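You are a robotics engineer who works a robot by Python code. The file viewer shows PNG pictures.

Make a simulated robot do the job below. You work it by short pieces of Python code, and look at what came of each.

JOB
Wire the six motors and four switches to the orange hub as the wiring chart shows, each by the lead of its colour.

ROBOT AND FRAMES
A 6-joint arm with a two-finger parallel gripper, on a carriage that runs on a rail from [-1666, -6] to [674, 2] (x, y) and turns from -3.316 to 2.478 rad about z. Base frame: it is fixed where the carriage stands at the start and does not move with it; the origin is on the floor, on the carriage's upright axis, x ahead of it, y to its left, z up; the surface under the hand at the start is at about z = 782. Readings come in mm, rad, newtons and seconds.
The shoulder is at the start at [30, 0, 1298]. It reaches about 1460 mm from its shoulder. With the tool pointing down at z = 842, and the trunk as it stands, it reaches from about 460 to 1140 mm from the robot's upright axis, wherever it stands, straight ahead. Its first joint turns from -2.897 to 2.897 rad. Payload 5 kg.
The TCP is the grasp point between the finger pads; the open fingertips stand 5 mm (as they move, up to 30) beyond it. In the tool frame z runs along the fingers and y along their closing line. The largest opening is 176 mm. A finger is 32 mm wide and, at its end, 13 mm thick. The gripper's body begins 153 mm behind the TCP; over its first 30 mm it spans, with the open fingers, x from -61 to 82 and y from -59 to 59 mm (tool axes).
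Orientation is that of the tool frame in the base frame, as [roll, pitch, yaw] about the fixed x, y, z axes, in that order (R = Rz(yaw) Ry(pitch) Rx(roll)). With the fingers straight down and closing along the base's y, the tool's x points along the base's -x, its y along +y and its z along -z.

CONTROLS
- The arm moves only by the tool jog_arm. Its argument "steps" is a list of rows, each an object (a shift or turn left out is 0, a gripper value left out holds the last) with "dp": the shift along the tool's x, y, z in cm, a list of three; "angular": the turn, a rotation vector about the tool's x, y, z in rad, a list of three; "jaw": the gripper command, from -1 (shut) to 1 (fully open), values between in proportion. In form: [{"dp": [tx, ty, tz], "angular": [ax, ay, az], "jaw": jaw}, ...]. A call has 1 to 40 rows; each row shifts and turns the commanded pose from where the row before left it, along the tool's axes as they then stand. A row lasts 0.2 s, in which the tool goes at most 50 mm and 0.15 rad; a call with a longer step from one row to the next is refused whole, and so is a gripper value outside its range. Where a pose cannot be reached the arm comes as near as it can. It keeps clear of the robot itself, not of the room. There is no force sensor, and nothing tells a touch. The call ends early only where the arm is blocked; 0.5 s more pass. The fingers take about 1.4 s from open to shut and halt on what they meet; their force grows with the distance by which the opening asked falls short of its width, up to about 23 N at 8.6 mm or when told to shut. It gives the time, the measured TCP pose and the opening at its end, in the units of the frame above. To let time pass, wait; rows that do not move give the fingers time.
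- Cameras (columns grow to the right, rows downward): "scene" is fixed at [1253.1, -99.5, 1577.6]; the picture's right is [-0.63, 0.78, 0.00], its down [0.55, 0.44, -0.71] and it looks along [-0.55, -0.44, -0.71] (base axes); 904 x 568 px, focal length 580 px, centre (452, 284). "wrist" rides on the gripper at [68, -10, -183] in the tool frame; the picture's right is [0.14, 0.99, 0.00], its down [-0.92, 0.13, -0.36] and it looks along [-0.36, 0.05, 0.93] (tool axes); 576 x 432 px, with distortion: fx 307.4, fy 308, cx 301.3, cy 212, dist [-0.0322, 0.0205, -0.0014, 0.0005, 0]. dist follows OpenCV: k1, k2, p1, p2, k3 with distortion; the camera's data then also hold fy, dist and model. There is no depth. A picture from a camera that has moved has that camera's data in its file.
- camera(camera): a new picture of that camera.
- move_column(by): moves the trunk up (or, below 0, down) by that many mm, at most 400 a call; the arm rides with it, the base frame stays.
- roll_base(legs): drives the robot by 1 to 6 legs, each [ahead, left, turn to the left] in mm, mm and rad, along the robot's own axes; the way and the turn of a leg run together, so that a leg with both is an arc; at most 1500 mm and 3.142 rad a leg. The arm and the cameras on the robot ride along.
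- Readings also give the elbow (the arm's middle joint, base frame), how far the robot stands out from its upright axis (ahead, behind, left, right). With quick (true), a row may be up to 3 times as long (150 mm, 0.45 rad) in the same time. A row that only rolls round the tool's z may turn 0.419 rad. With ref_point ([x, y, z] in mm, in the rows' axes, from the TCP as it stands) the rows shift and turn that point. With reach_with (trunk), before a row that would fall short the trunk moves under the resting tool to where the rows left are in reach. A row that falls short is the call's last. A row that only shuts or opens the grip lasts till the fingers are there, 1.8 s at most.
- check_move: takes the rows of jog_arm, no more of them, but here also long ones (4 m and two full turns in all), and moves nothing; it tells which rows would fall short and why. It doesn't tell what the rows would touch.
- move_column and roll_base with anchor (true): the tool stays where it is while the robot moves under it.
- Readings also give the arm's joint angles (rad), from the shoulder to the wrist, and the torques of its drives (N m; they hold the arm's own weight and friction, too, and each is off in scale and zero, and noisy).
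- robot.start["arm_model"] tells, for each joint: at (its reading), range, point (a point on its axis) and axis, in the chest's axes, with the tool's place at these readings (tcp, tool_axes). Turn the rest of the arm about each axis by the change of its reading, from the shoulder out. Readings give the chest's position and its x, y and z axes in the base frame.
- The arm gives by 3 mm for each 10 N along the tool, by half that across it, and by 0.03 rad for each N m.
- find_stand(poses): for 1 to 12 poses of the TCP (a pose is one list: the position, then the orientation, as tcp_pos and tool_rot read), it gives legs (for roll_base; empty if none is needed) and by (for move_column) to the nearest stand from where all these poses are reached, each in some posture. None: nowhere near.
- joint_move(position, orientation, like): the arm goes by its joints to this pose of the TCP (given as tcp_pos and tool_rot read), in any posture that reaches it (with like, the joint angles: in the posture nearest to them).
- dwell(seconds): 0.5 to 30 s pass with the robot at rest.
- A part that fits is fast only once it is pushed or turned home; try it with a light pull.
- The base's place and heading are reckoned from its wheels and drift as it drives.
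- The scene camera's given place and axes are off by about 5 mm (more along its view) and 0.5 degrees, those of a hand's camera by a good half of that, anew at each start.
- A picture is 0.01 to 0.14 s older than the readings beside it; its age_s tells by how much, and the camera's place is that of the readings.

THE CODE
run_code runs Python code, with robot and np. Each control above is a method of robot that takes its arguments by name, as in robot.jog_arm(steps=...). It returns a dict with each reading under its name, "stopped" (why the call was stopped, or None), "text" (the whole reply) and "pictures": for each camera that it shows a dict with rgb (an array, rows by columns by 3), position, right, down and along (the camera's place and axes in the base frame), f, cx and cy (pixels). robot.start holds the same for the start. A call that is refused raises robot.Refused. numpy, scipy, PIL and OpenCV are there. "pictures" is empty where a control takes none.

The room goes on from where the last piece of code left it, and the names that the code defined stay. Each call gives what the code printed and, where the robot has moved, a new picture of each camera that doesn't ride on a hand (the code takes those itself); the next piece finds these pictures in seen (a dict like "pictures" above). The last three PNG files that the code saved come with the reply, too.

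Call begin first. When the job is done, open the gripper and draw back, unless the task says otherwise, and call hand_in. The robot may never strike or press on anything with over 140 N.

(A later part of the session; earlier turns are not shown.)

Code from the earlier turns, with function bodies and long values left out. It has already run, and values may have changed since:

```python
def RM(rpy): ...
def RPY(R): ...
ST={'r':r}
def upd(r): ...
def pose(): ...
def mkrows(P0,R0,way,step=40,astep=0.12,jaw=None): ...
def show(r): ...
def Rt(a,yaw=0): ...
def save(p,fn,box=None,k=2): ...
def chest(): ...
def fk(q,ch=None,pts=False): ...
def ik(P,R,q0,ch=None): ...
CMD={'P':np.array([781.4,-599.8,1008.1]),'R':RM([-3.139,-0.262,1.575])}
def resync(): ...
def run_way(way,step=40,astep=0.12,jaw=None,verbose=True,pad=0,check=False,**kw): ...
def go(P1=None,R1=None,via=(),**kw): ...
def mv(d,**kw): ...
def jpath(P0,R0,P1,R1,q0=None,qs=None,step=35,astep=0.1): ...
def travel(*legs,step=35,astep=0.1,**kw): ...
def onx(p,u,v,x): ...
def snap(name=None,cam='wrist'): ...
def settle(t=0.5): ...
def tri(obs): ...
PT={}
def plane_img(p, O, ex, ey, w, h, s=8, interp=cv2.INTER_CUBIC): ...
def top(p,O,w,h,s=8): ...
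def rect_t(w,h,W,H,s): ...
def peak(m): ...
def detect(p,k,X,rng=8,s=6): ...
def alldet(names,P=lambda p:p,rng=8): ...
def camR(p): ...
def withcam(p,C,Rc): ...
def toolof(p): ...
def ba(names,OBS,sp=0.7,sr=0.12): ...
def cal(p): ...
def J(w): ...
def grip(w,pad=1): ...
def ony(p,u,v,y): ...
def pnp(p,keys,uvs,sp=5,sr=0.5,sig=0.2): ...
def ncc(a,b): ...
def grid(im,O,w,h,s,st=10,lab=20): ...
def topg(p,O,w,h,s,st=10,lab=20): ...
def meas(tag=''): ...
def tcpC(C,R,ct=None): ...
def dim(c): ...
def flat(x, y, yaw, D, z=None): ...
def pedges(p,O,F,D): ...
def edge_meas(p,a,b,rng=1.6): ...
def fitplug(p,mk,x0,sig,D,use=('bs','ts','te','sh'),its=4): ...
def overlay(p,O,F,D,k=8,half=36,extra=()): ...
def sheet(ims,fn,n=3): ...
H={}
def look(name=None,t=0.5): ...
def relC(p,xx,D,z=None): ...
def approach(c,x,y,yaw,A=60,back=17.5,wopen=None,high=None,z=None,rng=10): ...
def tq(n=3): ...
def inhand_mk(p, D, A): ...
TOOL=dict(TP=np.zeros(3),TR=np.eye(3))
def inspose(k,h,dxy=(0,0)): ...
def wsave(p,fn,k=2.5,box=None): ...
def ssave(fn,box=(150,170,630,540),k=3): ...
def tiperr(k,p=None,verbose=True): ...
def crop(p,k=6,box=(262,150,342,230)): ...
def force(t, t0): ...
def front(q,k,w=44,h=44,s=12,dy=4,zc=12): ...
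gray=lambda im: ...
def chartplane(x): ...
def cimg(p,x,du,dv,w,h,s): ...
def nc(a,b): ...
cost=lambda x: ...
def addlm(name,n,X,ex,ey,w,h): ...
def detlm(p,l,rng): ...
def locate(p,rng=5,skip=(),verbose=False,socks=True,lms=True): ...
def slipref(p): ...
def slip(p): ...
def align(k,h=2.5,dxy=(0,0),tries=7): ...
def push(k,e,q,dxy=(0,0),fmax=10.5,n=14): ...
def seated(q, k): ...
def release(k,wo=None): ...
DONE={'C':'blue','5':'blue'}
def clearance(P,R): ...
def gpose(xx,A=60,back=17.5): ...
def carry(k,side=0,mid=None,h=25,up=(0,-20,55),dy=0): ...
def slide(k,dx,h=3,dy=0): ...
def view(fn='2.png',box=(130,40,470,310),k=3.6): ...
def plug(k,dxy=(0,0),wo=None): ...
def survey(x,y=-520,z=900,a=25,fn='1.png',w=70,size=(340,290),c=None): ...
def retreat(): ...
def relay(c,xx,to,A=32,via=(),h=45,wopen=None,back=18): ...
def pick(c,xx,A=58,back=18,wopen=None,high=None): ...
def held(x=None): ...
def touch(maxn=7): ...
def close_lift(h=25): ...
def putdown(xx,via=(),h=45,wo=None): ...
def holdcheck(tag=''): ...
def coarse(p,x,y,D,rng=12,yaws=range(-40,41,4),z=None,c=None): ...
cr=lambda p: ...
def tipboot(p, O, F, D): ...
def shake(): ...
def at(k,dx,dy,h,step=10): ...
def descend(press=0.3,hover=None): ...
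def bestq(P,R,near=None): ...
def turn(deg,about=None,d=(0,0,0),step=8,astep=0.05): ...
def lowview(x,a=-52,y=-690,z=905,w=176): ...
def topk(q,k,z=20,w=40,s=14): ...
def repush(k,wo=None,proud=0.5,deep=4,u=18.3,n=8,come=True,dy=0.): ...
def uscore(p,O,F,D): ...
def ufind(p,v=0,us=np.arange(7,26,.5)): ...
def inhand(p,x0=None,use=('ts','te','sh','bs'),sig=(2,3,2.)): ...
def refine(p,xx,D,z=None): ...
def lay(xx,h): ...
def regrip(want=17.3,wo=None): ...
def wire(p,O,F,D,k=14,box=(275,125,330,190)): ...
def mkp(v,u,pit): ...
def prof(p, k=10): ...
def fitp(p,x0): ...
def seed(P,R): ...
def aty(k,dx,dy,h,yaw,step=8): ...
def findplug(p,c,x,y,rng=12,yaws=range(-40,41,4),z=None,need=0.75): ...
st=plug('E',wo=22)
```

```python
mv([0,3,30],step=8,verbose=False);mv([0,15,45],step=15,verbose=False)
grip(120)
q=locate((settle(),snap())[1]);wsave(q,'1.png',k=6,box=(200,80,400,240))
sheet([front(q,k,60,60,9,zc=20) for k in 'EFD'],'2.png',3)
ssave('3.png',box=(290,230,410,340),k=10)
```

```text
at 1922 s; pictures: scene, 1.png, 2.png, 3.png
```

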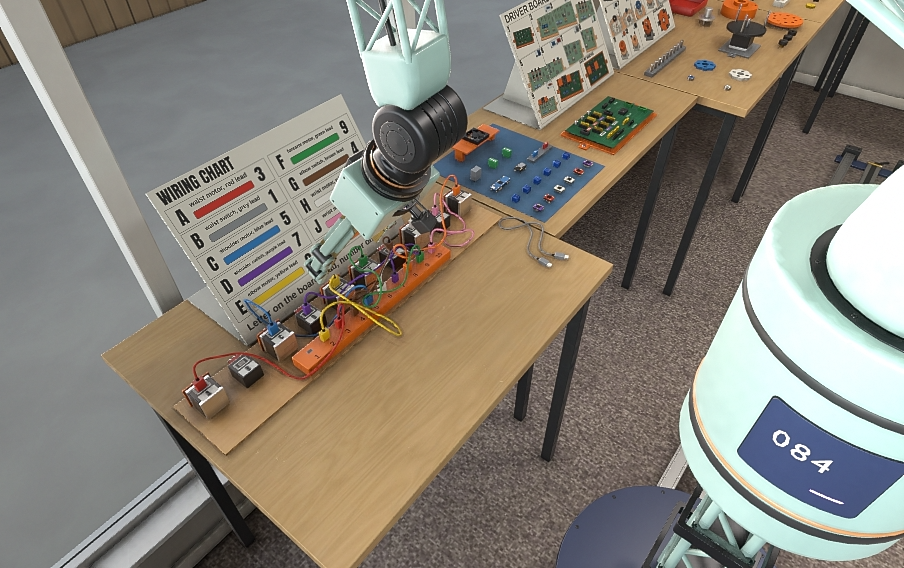

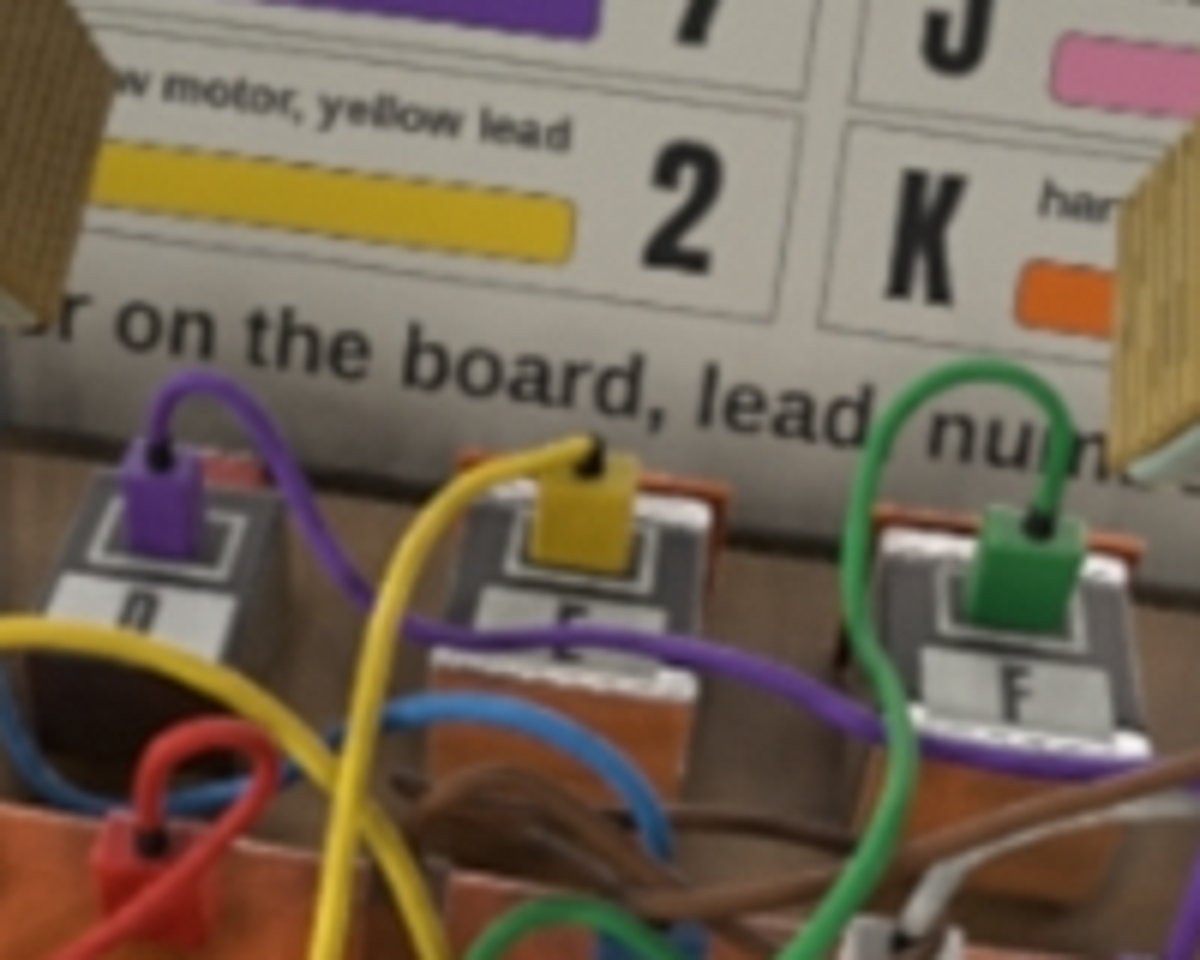

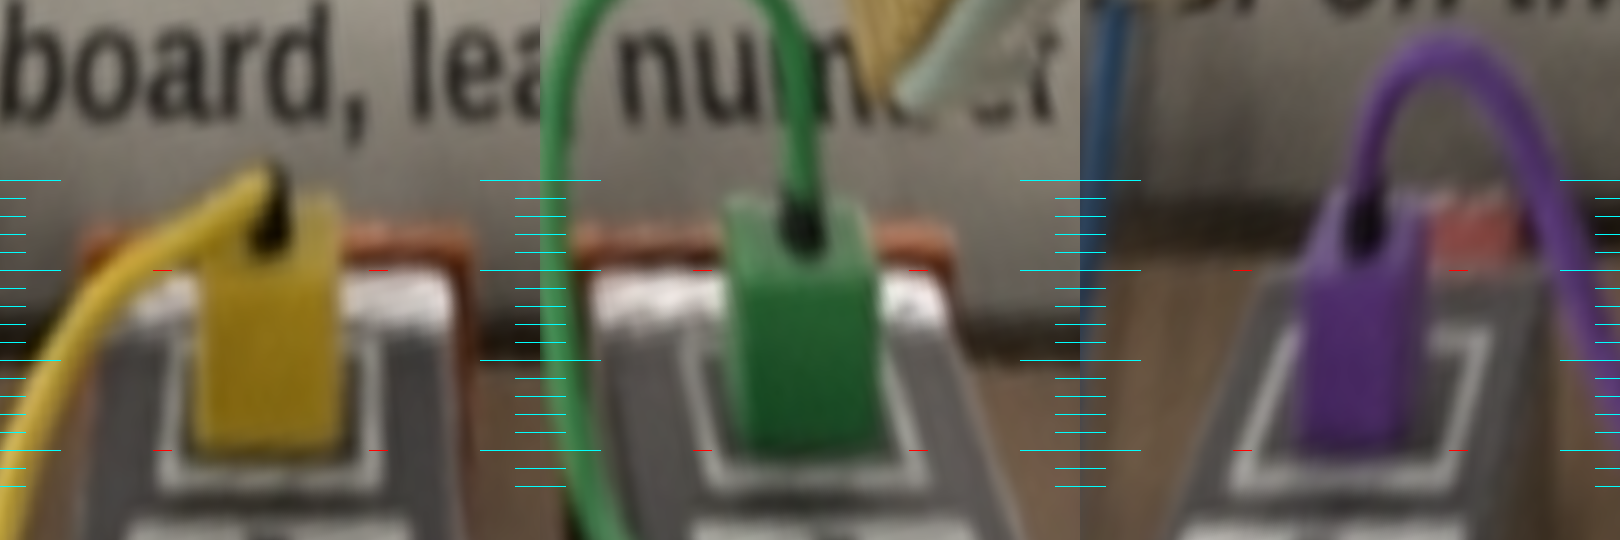

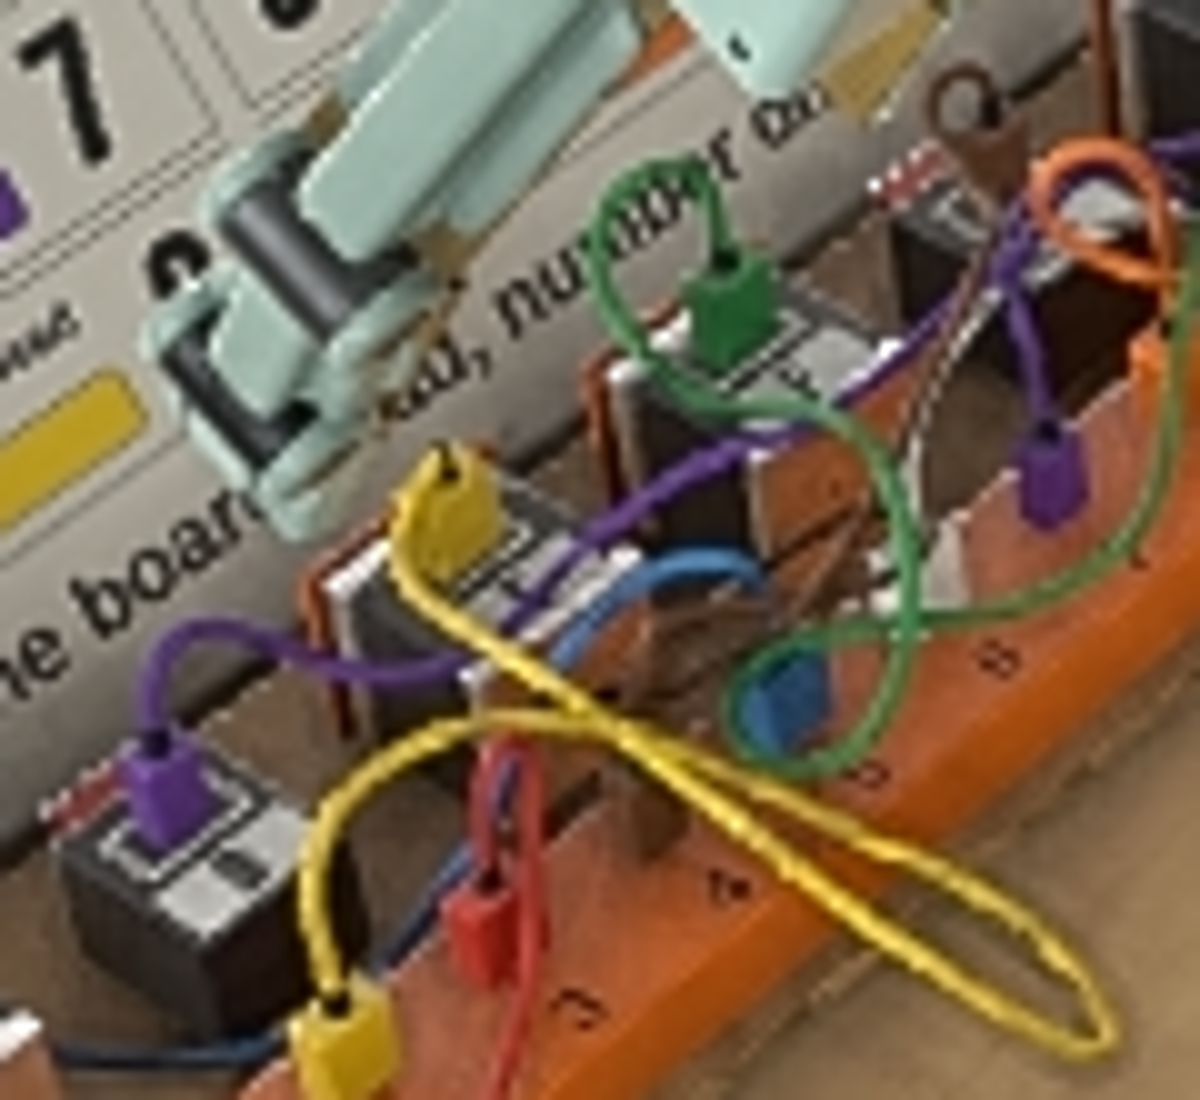

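```python
print(DONE,ST['r']['width'],CMD['P'],pose()[0])
p=survey(480,y=-520,z=890,a=22,w=176,c=[470,-520,789],size=(240,290),fn='1.png')
s1=findplug(p,'grey',425,-476,14,range(-10,50,3))[0];s2=findplug(p,'grey',465,-491)[0];print(s1,s2)
print(clearance(*gpose(s1,32,17)),bestq(*gpose(s1,32,17)))
```

```text
{'C': 'blue', '5': 'blue', 'H': 'white', '6': 'white', 'J': 'pink', '10': 'pink', '7': 'purple', 'D': 'purple', '4': 'brown', 'G': 'brown', '3': 'red', 'A': 'red', '8': 'orange', 'K': 'orange', '9': 'green', 'F': 'green', '2': 'yellow', 'E': 'yellow'} 119.7 [ 793.73 -694.82  949.08] [ 797.7 -692.3  946.6]
[ 425.16 -476.99   23.11] [ 464.72 -492.03   -3.3 ]
{'hub': 125, 'dev': 116, 'plug': 119, 'chart': 195} [array([ 1.83,  1.21,  0.  ,  1.9 , -0.65,  0.58, -0.04])]
at 1926 s; pictures: scene, 1.png
```

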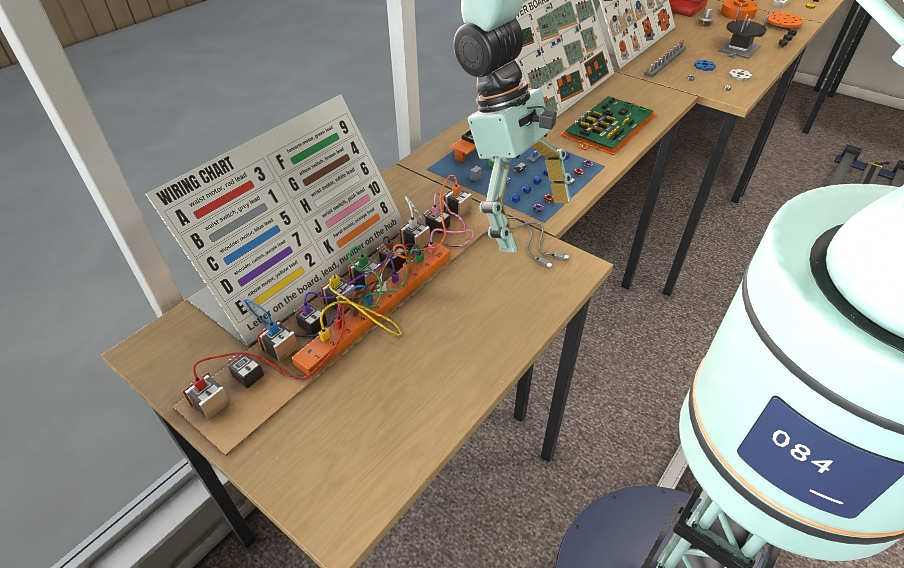

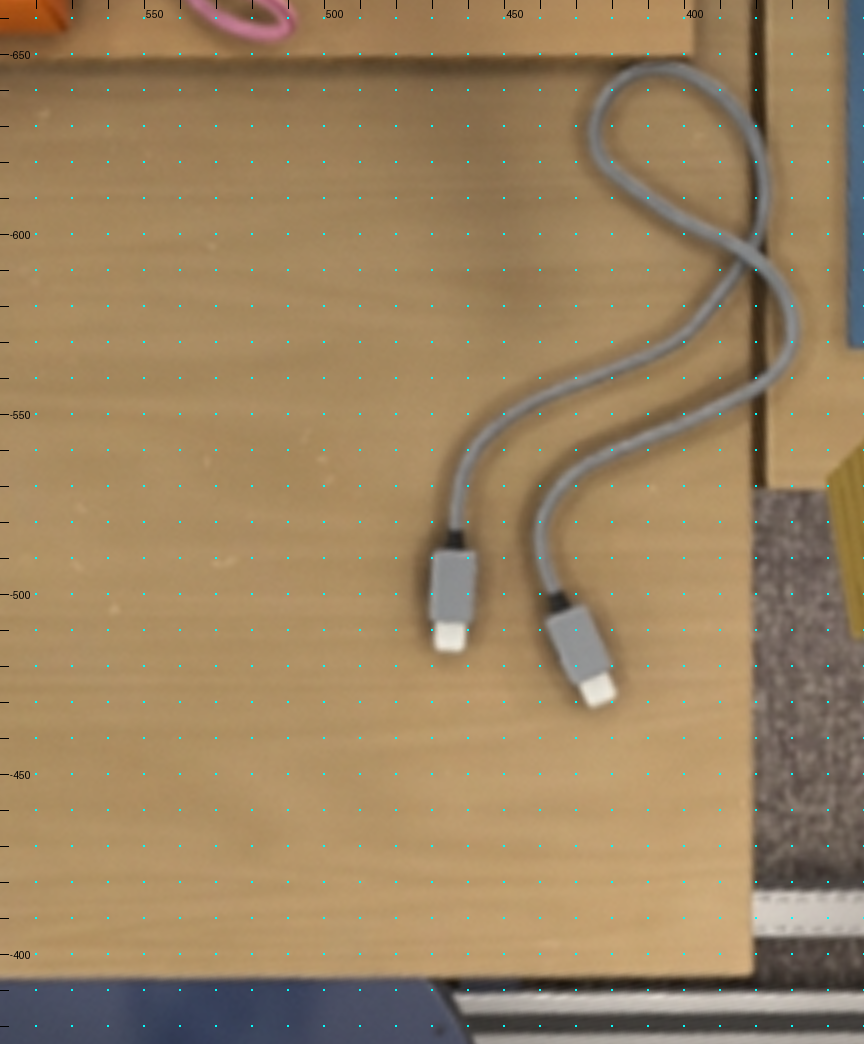

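```python
import inspect
print(CMD, s1, s2)
view('1.png')
```

```text
{'P': array([ 480., -520.,  890.]), 'R': array([[ 0.  ,  1.  ,  0.  ],
       [ 0.93,  0.  ,  0.37],
       [ 0.37,  0.  , -0.93]])} [ 425.16 -476.99   23.11] [ 464.72 -492.03   -3.3 ]
at 1927 s; pictures: scene, 1.png
```

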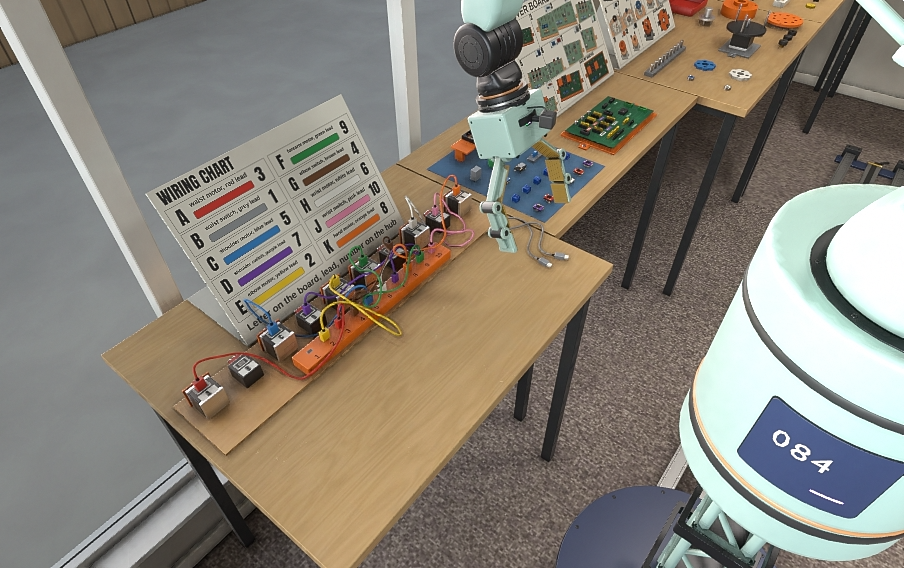

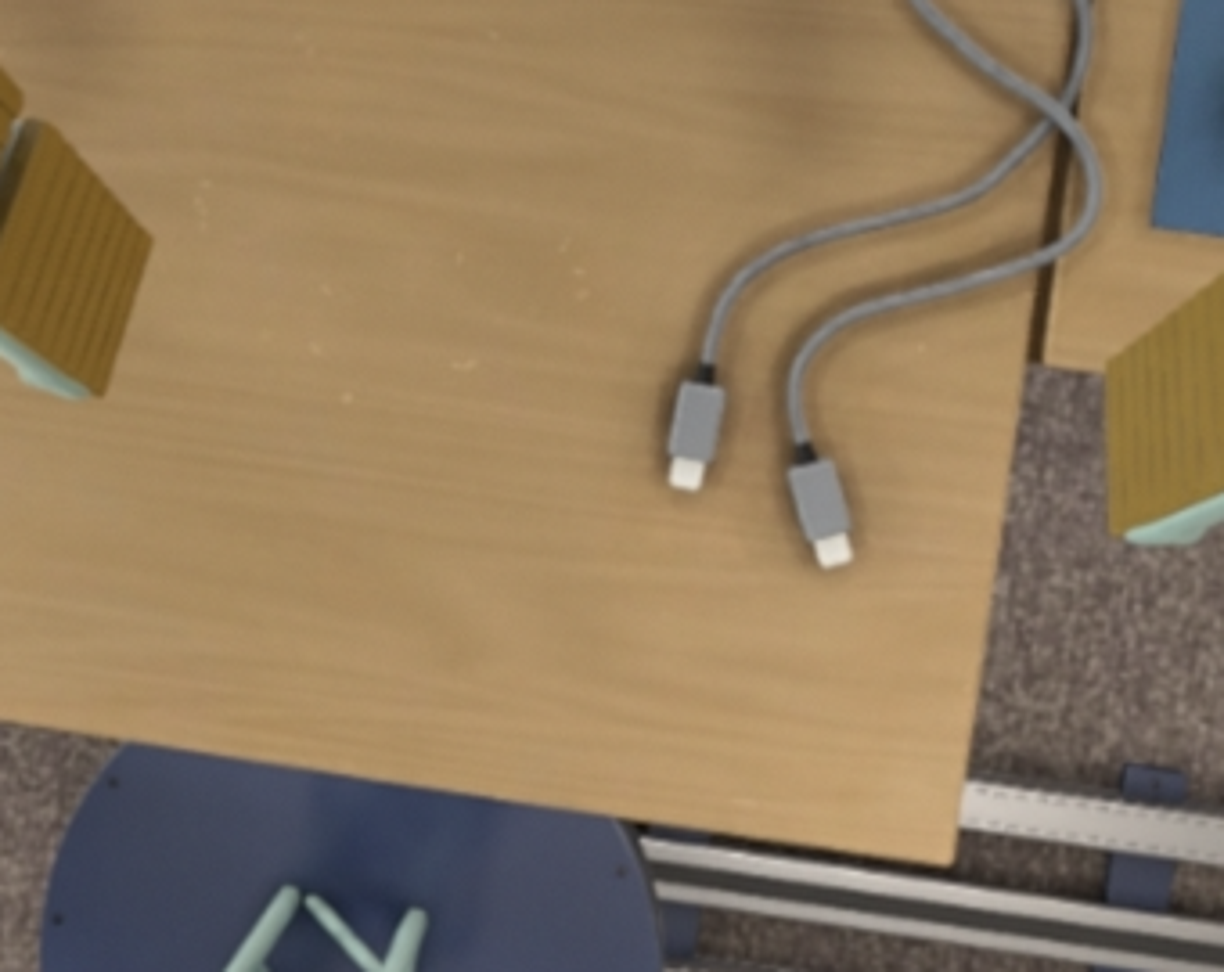

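```python
approach('grey',*s1,A=32,back=17,wopen=20,high=40);x=descend()
sheet(H['ims'],'1.png',2)
print(x)
assert abs(x[0])<3 and abs(x[1]-17)<3,x
close_lift(15);print(ST['r']['width'],H['D']);sheet(H['ims'],'1.png',3)
```

```text
plug [ 424.83 -476.83   24.73] score 1.62 res [-0.95, 0.12, 0.05, -0.02, 0.24, 0.06, -0.16, -0.14, 0.18] relC (array([  5.45, -14.31,  30.41]), np.float64(-1.393655577259814))
  plug [ 424.89 -476.4    23.24] C rel [  0.  -17.2  12.9] yaw err 1.4
  plug [ 425.38 -477.19   22.92] C rel [  1.26 -16.07   4.5 ] yaw err 0.5
  touch after 1 F [-1.6 -0.1  2.6]
  down: plug [ 424.21 -477.23   23.12] C rel [  0.49 -17.1   -0.11] 0.23658982347408042 in hand [-0.39 17.14 -0.29]
[-0.39 17.14 -0.29]
  shut w 11.8 [-0.21 17.18  0.  ]
  lifted w 11.8 [-0.11 17.2   0.06] [0.01, -0.43, 0.75, 0.35, -0.05, 0.42, 0.12, 0.3, -0.41, 0.32]
11.8 {'W': 12.0, 'T': 8.0, 'L': 20.0, 'w': 8.3, 't': 4.5, 'l': 8.0}
at 1939 s; pictures: scene, 1.png
```

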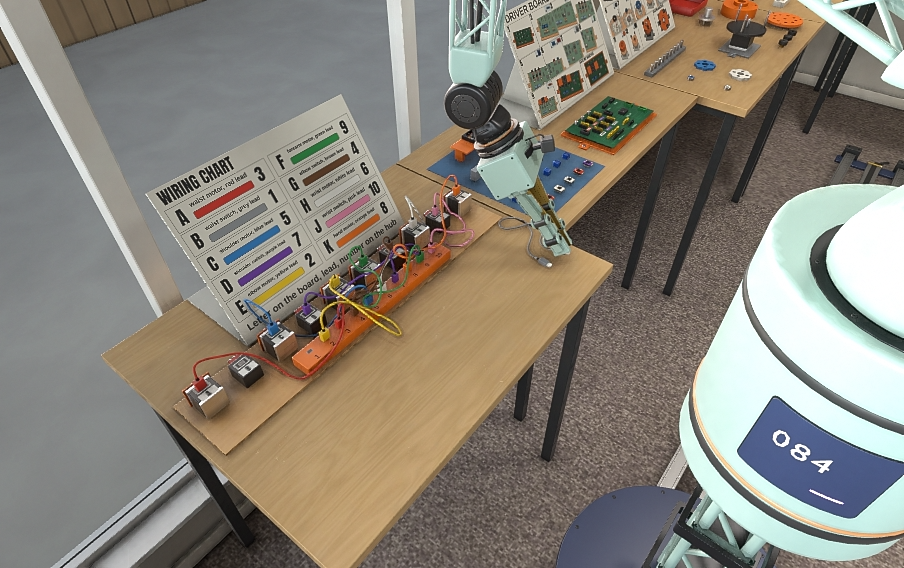

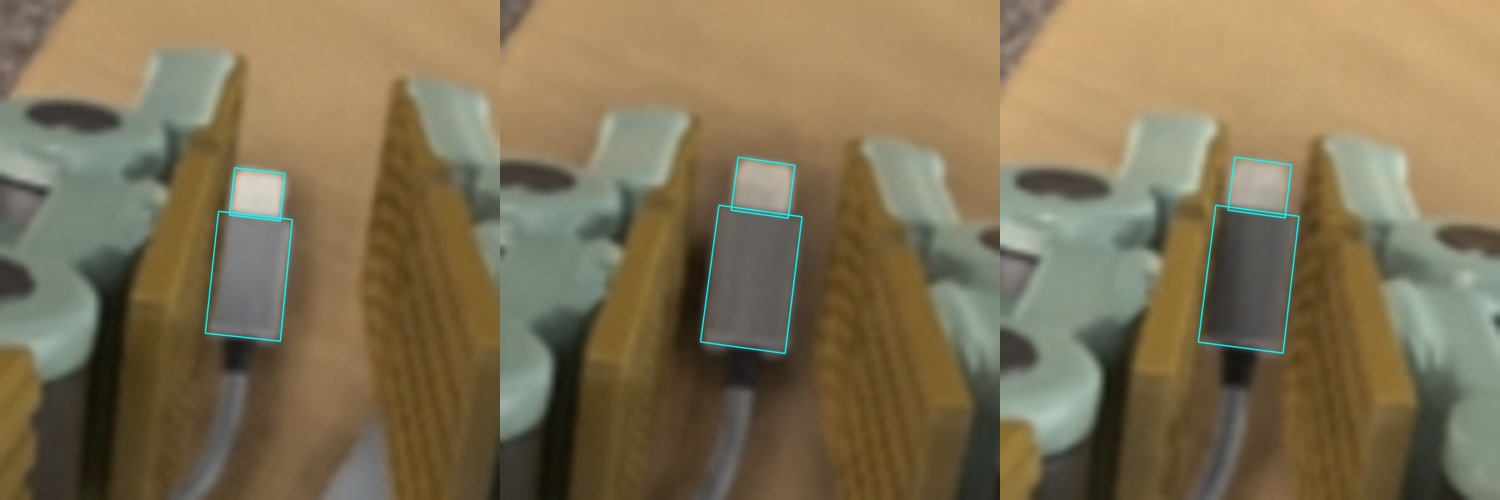

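```python
O_,F_=inhand_mk(TOOL,H['D'],H['A'])([H['ih'][0],H['ih'][1],0])
def tp_(xx,h):
    Ow,Fw=flat(*xx,H['D']);R=Fw@F_.T;return Ow+[0,0,h]-R@O_,R
mv([0,0,13],step=10,verbose=False)
travel(tp_([520,-465,10],28),tp_([640,-465,0],28),step=20,astep=0.08,verbose=False)
print(ST['r']['width']);ssave('1.png',box=(380,150,640,360),k=4)
```

```text
11.8
at 1942 s; pictures: scene, 1.png
```

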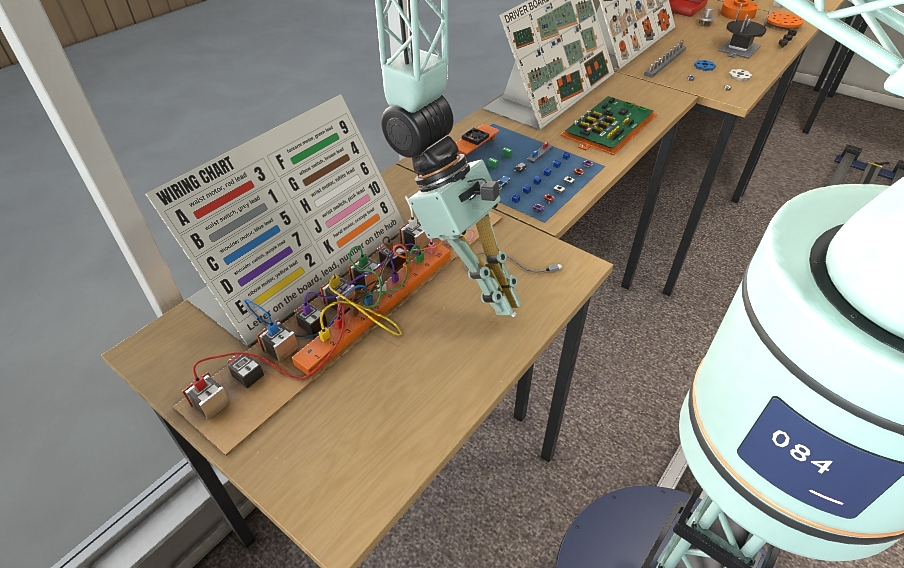

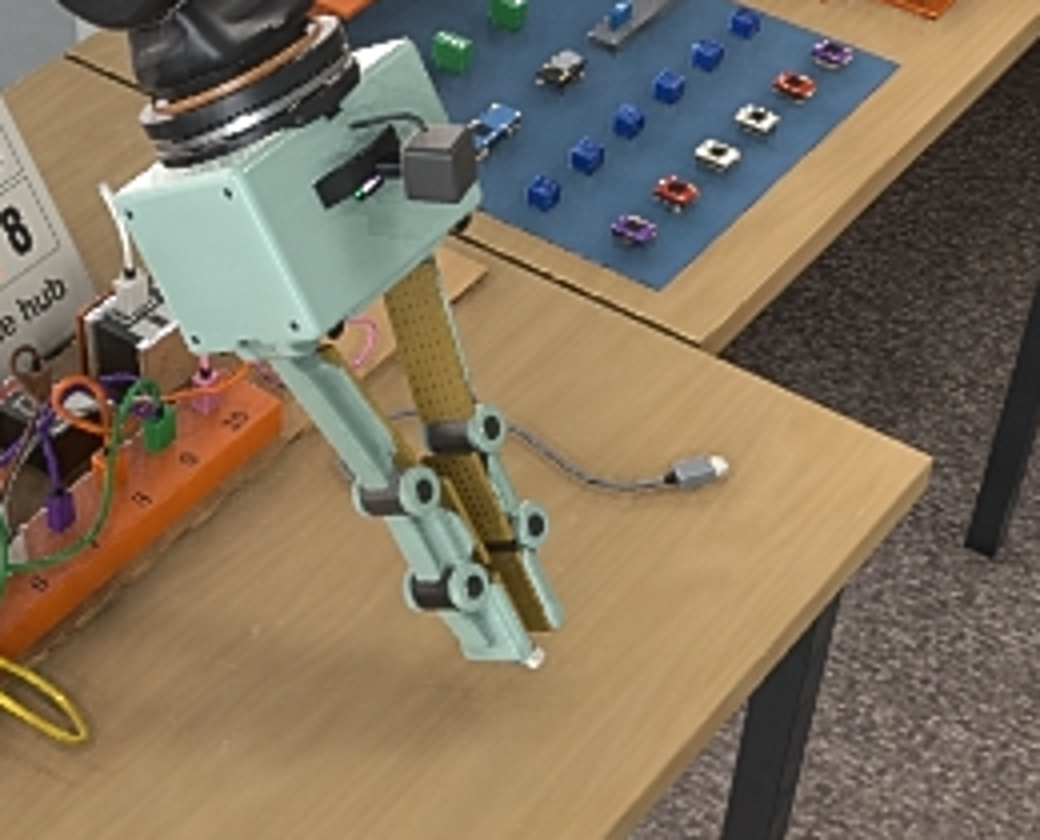

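```python
travel(tp_([760,-445,-5],28),tp_([860,-445,-10],28),step=20,astep=0.08,verbose=False)
print(ST['r']['width']);ssave('1.png',box=(300,220,600,460),k=4)
```

```text
11.8
at 1945 s; pictures: scene, 1.png
```

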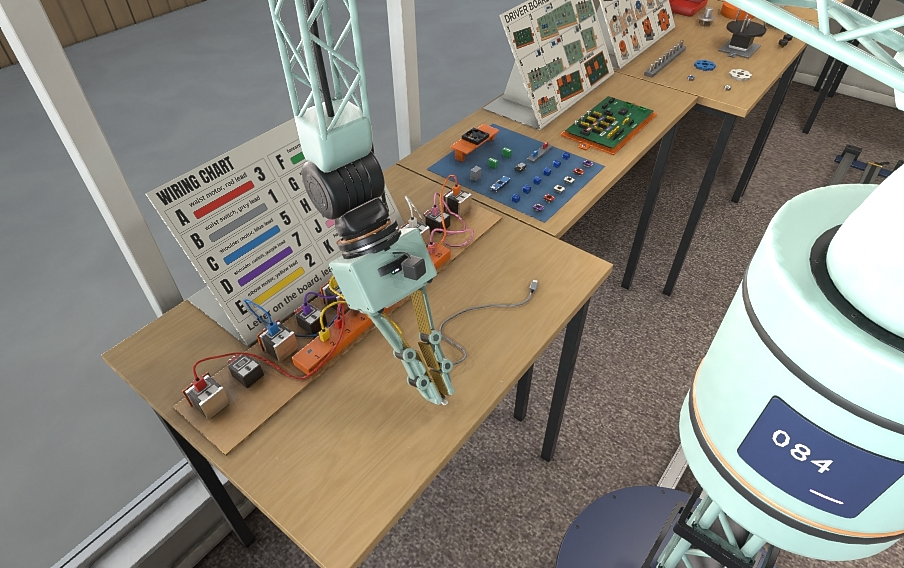

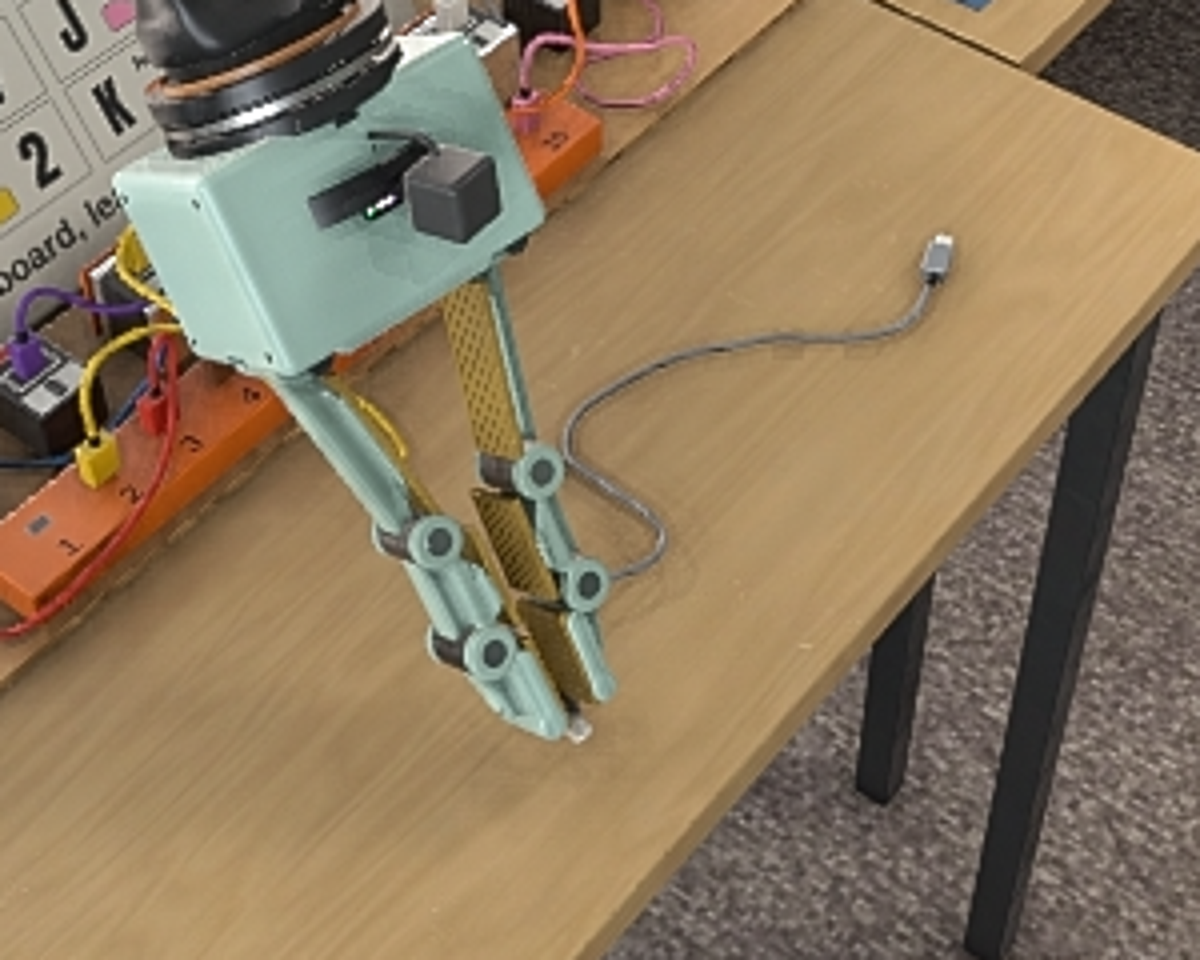

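```python
s1=putdown([1005,-450,-10],h=28)
p=survey(850,y=-520,z=930,a=20,w=176,c=[850,-520,789],size=(440,290))
```

```text
laid [1007.76 -450.07  -15.78] score 1.76
at 1958 s; pictures: scene, 1.png
```

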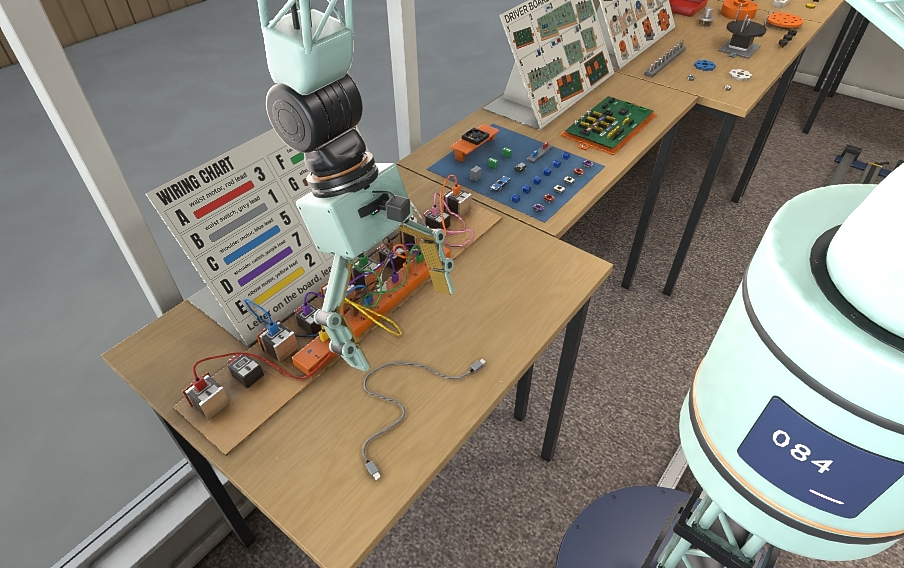

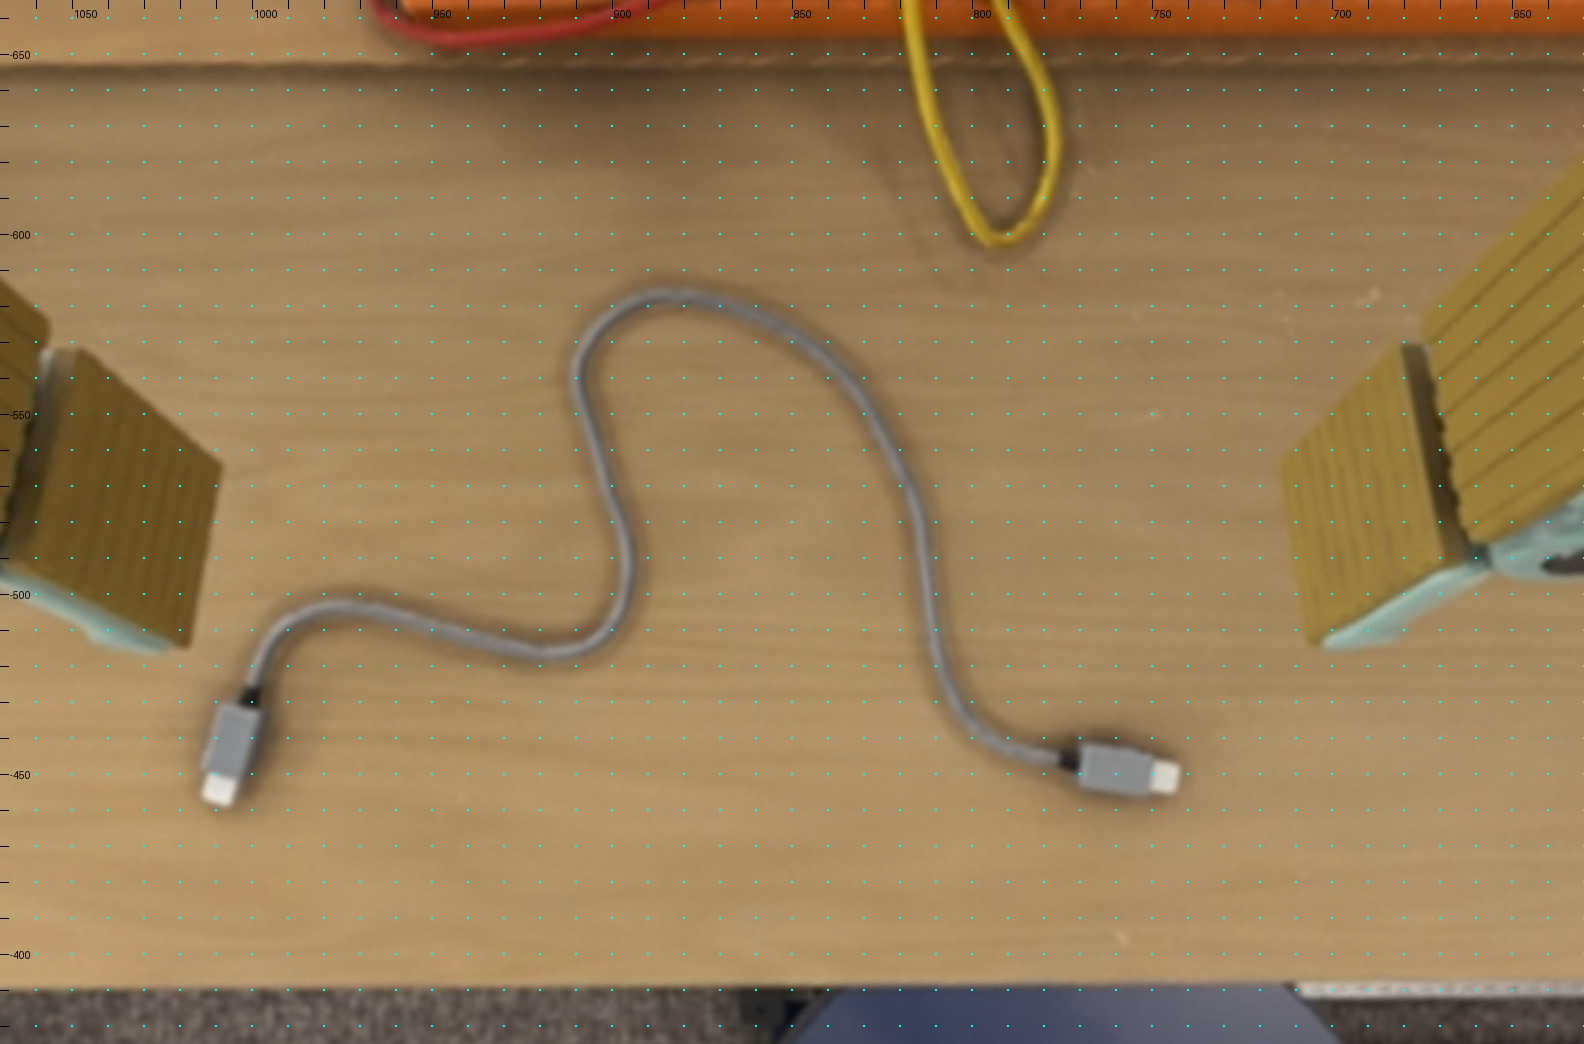

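```python
s2,res,sc=findplug(p,'grey',750,-450,12,range(60,105,4));print(s2,sc,clearance(*gpose(s2,59,17)))
travel(([790,-480,900],Rt(40,40)),jaw=J(40),verbose=False)
pick('grey',s2,A=59,back=17,wopen=20)
holdcheck();shake();holdcheck()
```

```text
[ 750.39 -449.2    82.01] 1.7085214 {'hub': 120, 'dev': 181, 'plug': 148, 'chart': 250}
clear {'hub': 120, 'dev': 181, 'plug': 148, 'chart': 250}
plug [ 751.01 -449.71   82.57] score 1.59 res [-0.07, -0.73, 0.57, 0.24, -0.17, 0.5, 0.33, -0.2, -0.12, 0.15] relC (array([  5.01, -18.79,  33.9 ]), np.float64(-0.4241152822376857))
  plug [ 750.2  -448.53   80.68] C rel [  2.29 -18.14  12.46] yaw err 1.9
  plug [ 750.94 -449.63   80.66] C rel [  0.82 -16.25   3.31] yaw err 0.3
  touch after 1 F [2.5 1.4 2.8]
  down: plug [ 749.53 -450.19   80.51] C rel [ -0.35 -18.05   0.53] 0.2528361658554138 in hand [ 0.44 17.58 -0.36]
  shut w 12.1 [-0.13 18.02  0.1 ]
  lifted w 12.1 [-0.06 18.02  0.11] [0.17, -0.48, 1.31, 0.16, 0.03, 0.36, -0.34, 0.95, -0.11, 0.17]
  hold  w 12.1 u 18.10
  hold  w 12.1 u 18.12
at 1978 s; pictures: scene, 1.png
```

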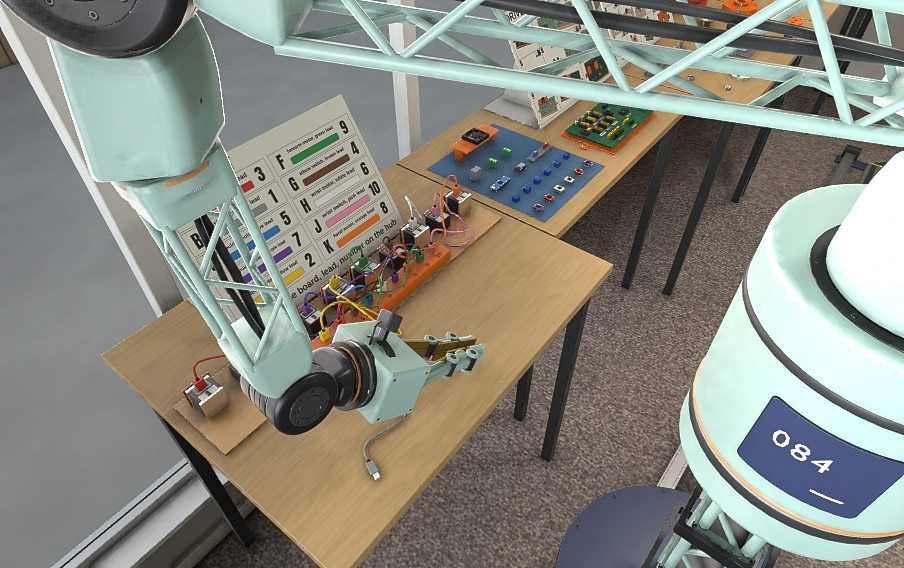

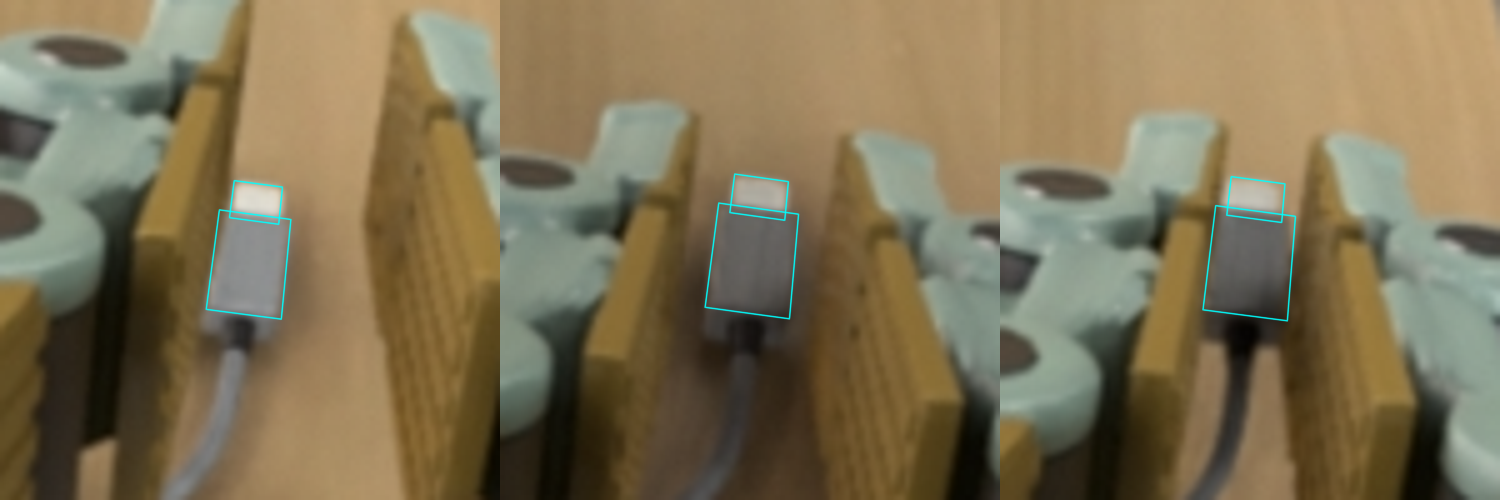

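```python
mv([0,0,40],step=15,verbose=False)
travel(([810,-490,890],Rt(45,40)),([880,-540,915],Rt(25,0)),step=22,astep=0.08,verbose=False)
holdcheck()
carry('1' if '1' in PT else 1,h=50,dy=-8,mid=[915,-600,930],up=(0,-5,5))
k1='1' if '1' in PT else 1
e,re,q=tiperr(k1);wsave('1.png');ssave('2.png',box=(170,270,440,500),k=4)
```

```text
hold  w 12.1 u 18.02
  tip-socket [ 3.7  -3.84 49.33] rot [ 0.85 -0.22 -0.09] n 14 rms 0.04 tq [-5.95, -41.07, 1.73, 3.24, 0.28, -1.21, 0.23]
Traceback (most recent call last):
  File "code153", line 6, in <module>
    e,re,q=tiperr(k1);wsave('1.png');ssave('2.png',box=(170,270,440,500),k=4)
                      ~~~~~^^^^^^^^^
TypeError: wsave() missing 1 required positional argument: 'fn'
at 1990 s; pictures: scene
```

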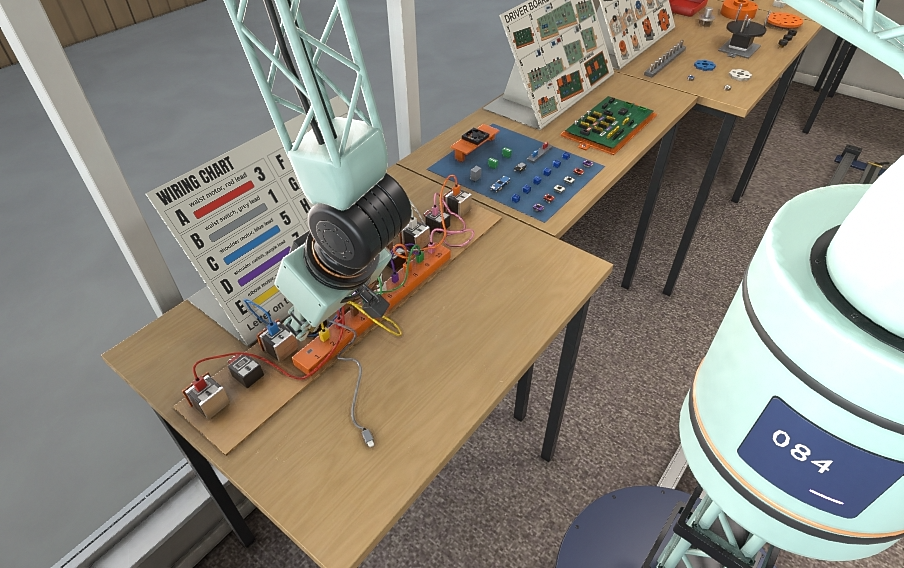

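```python
view('1.png');ssave('2.png',box=(170,270,440,500),k=4)
```

```text
at 1991 s; pictures: scene, 1.png, 2.png
```

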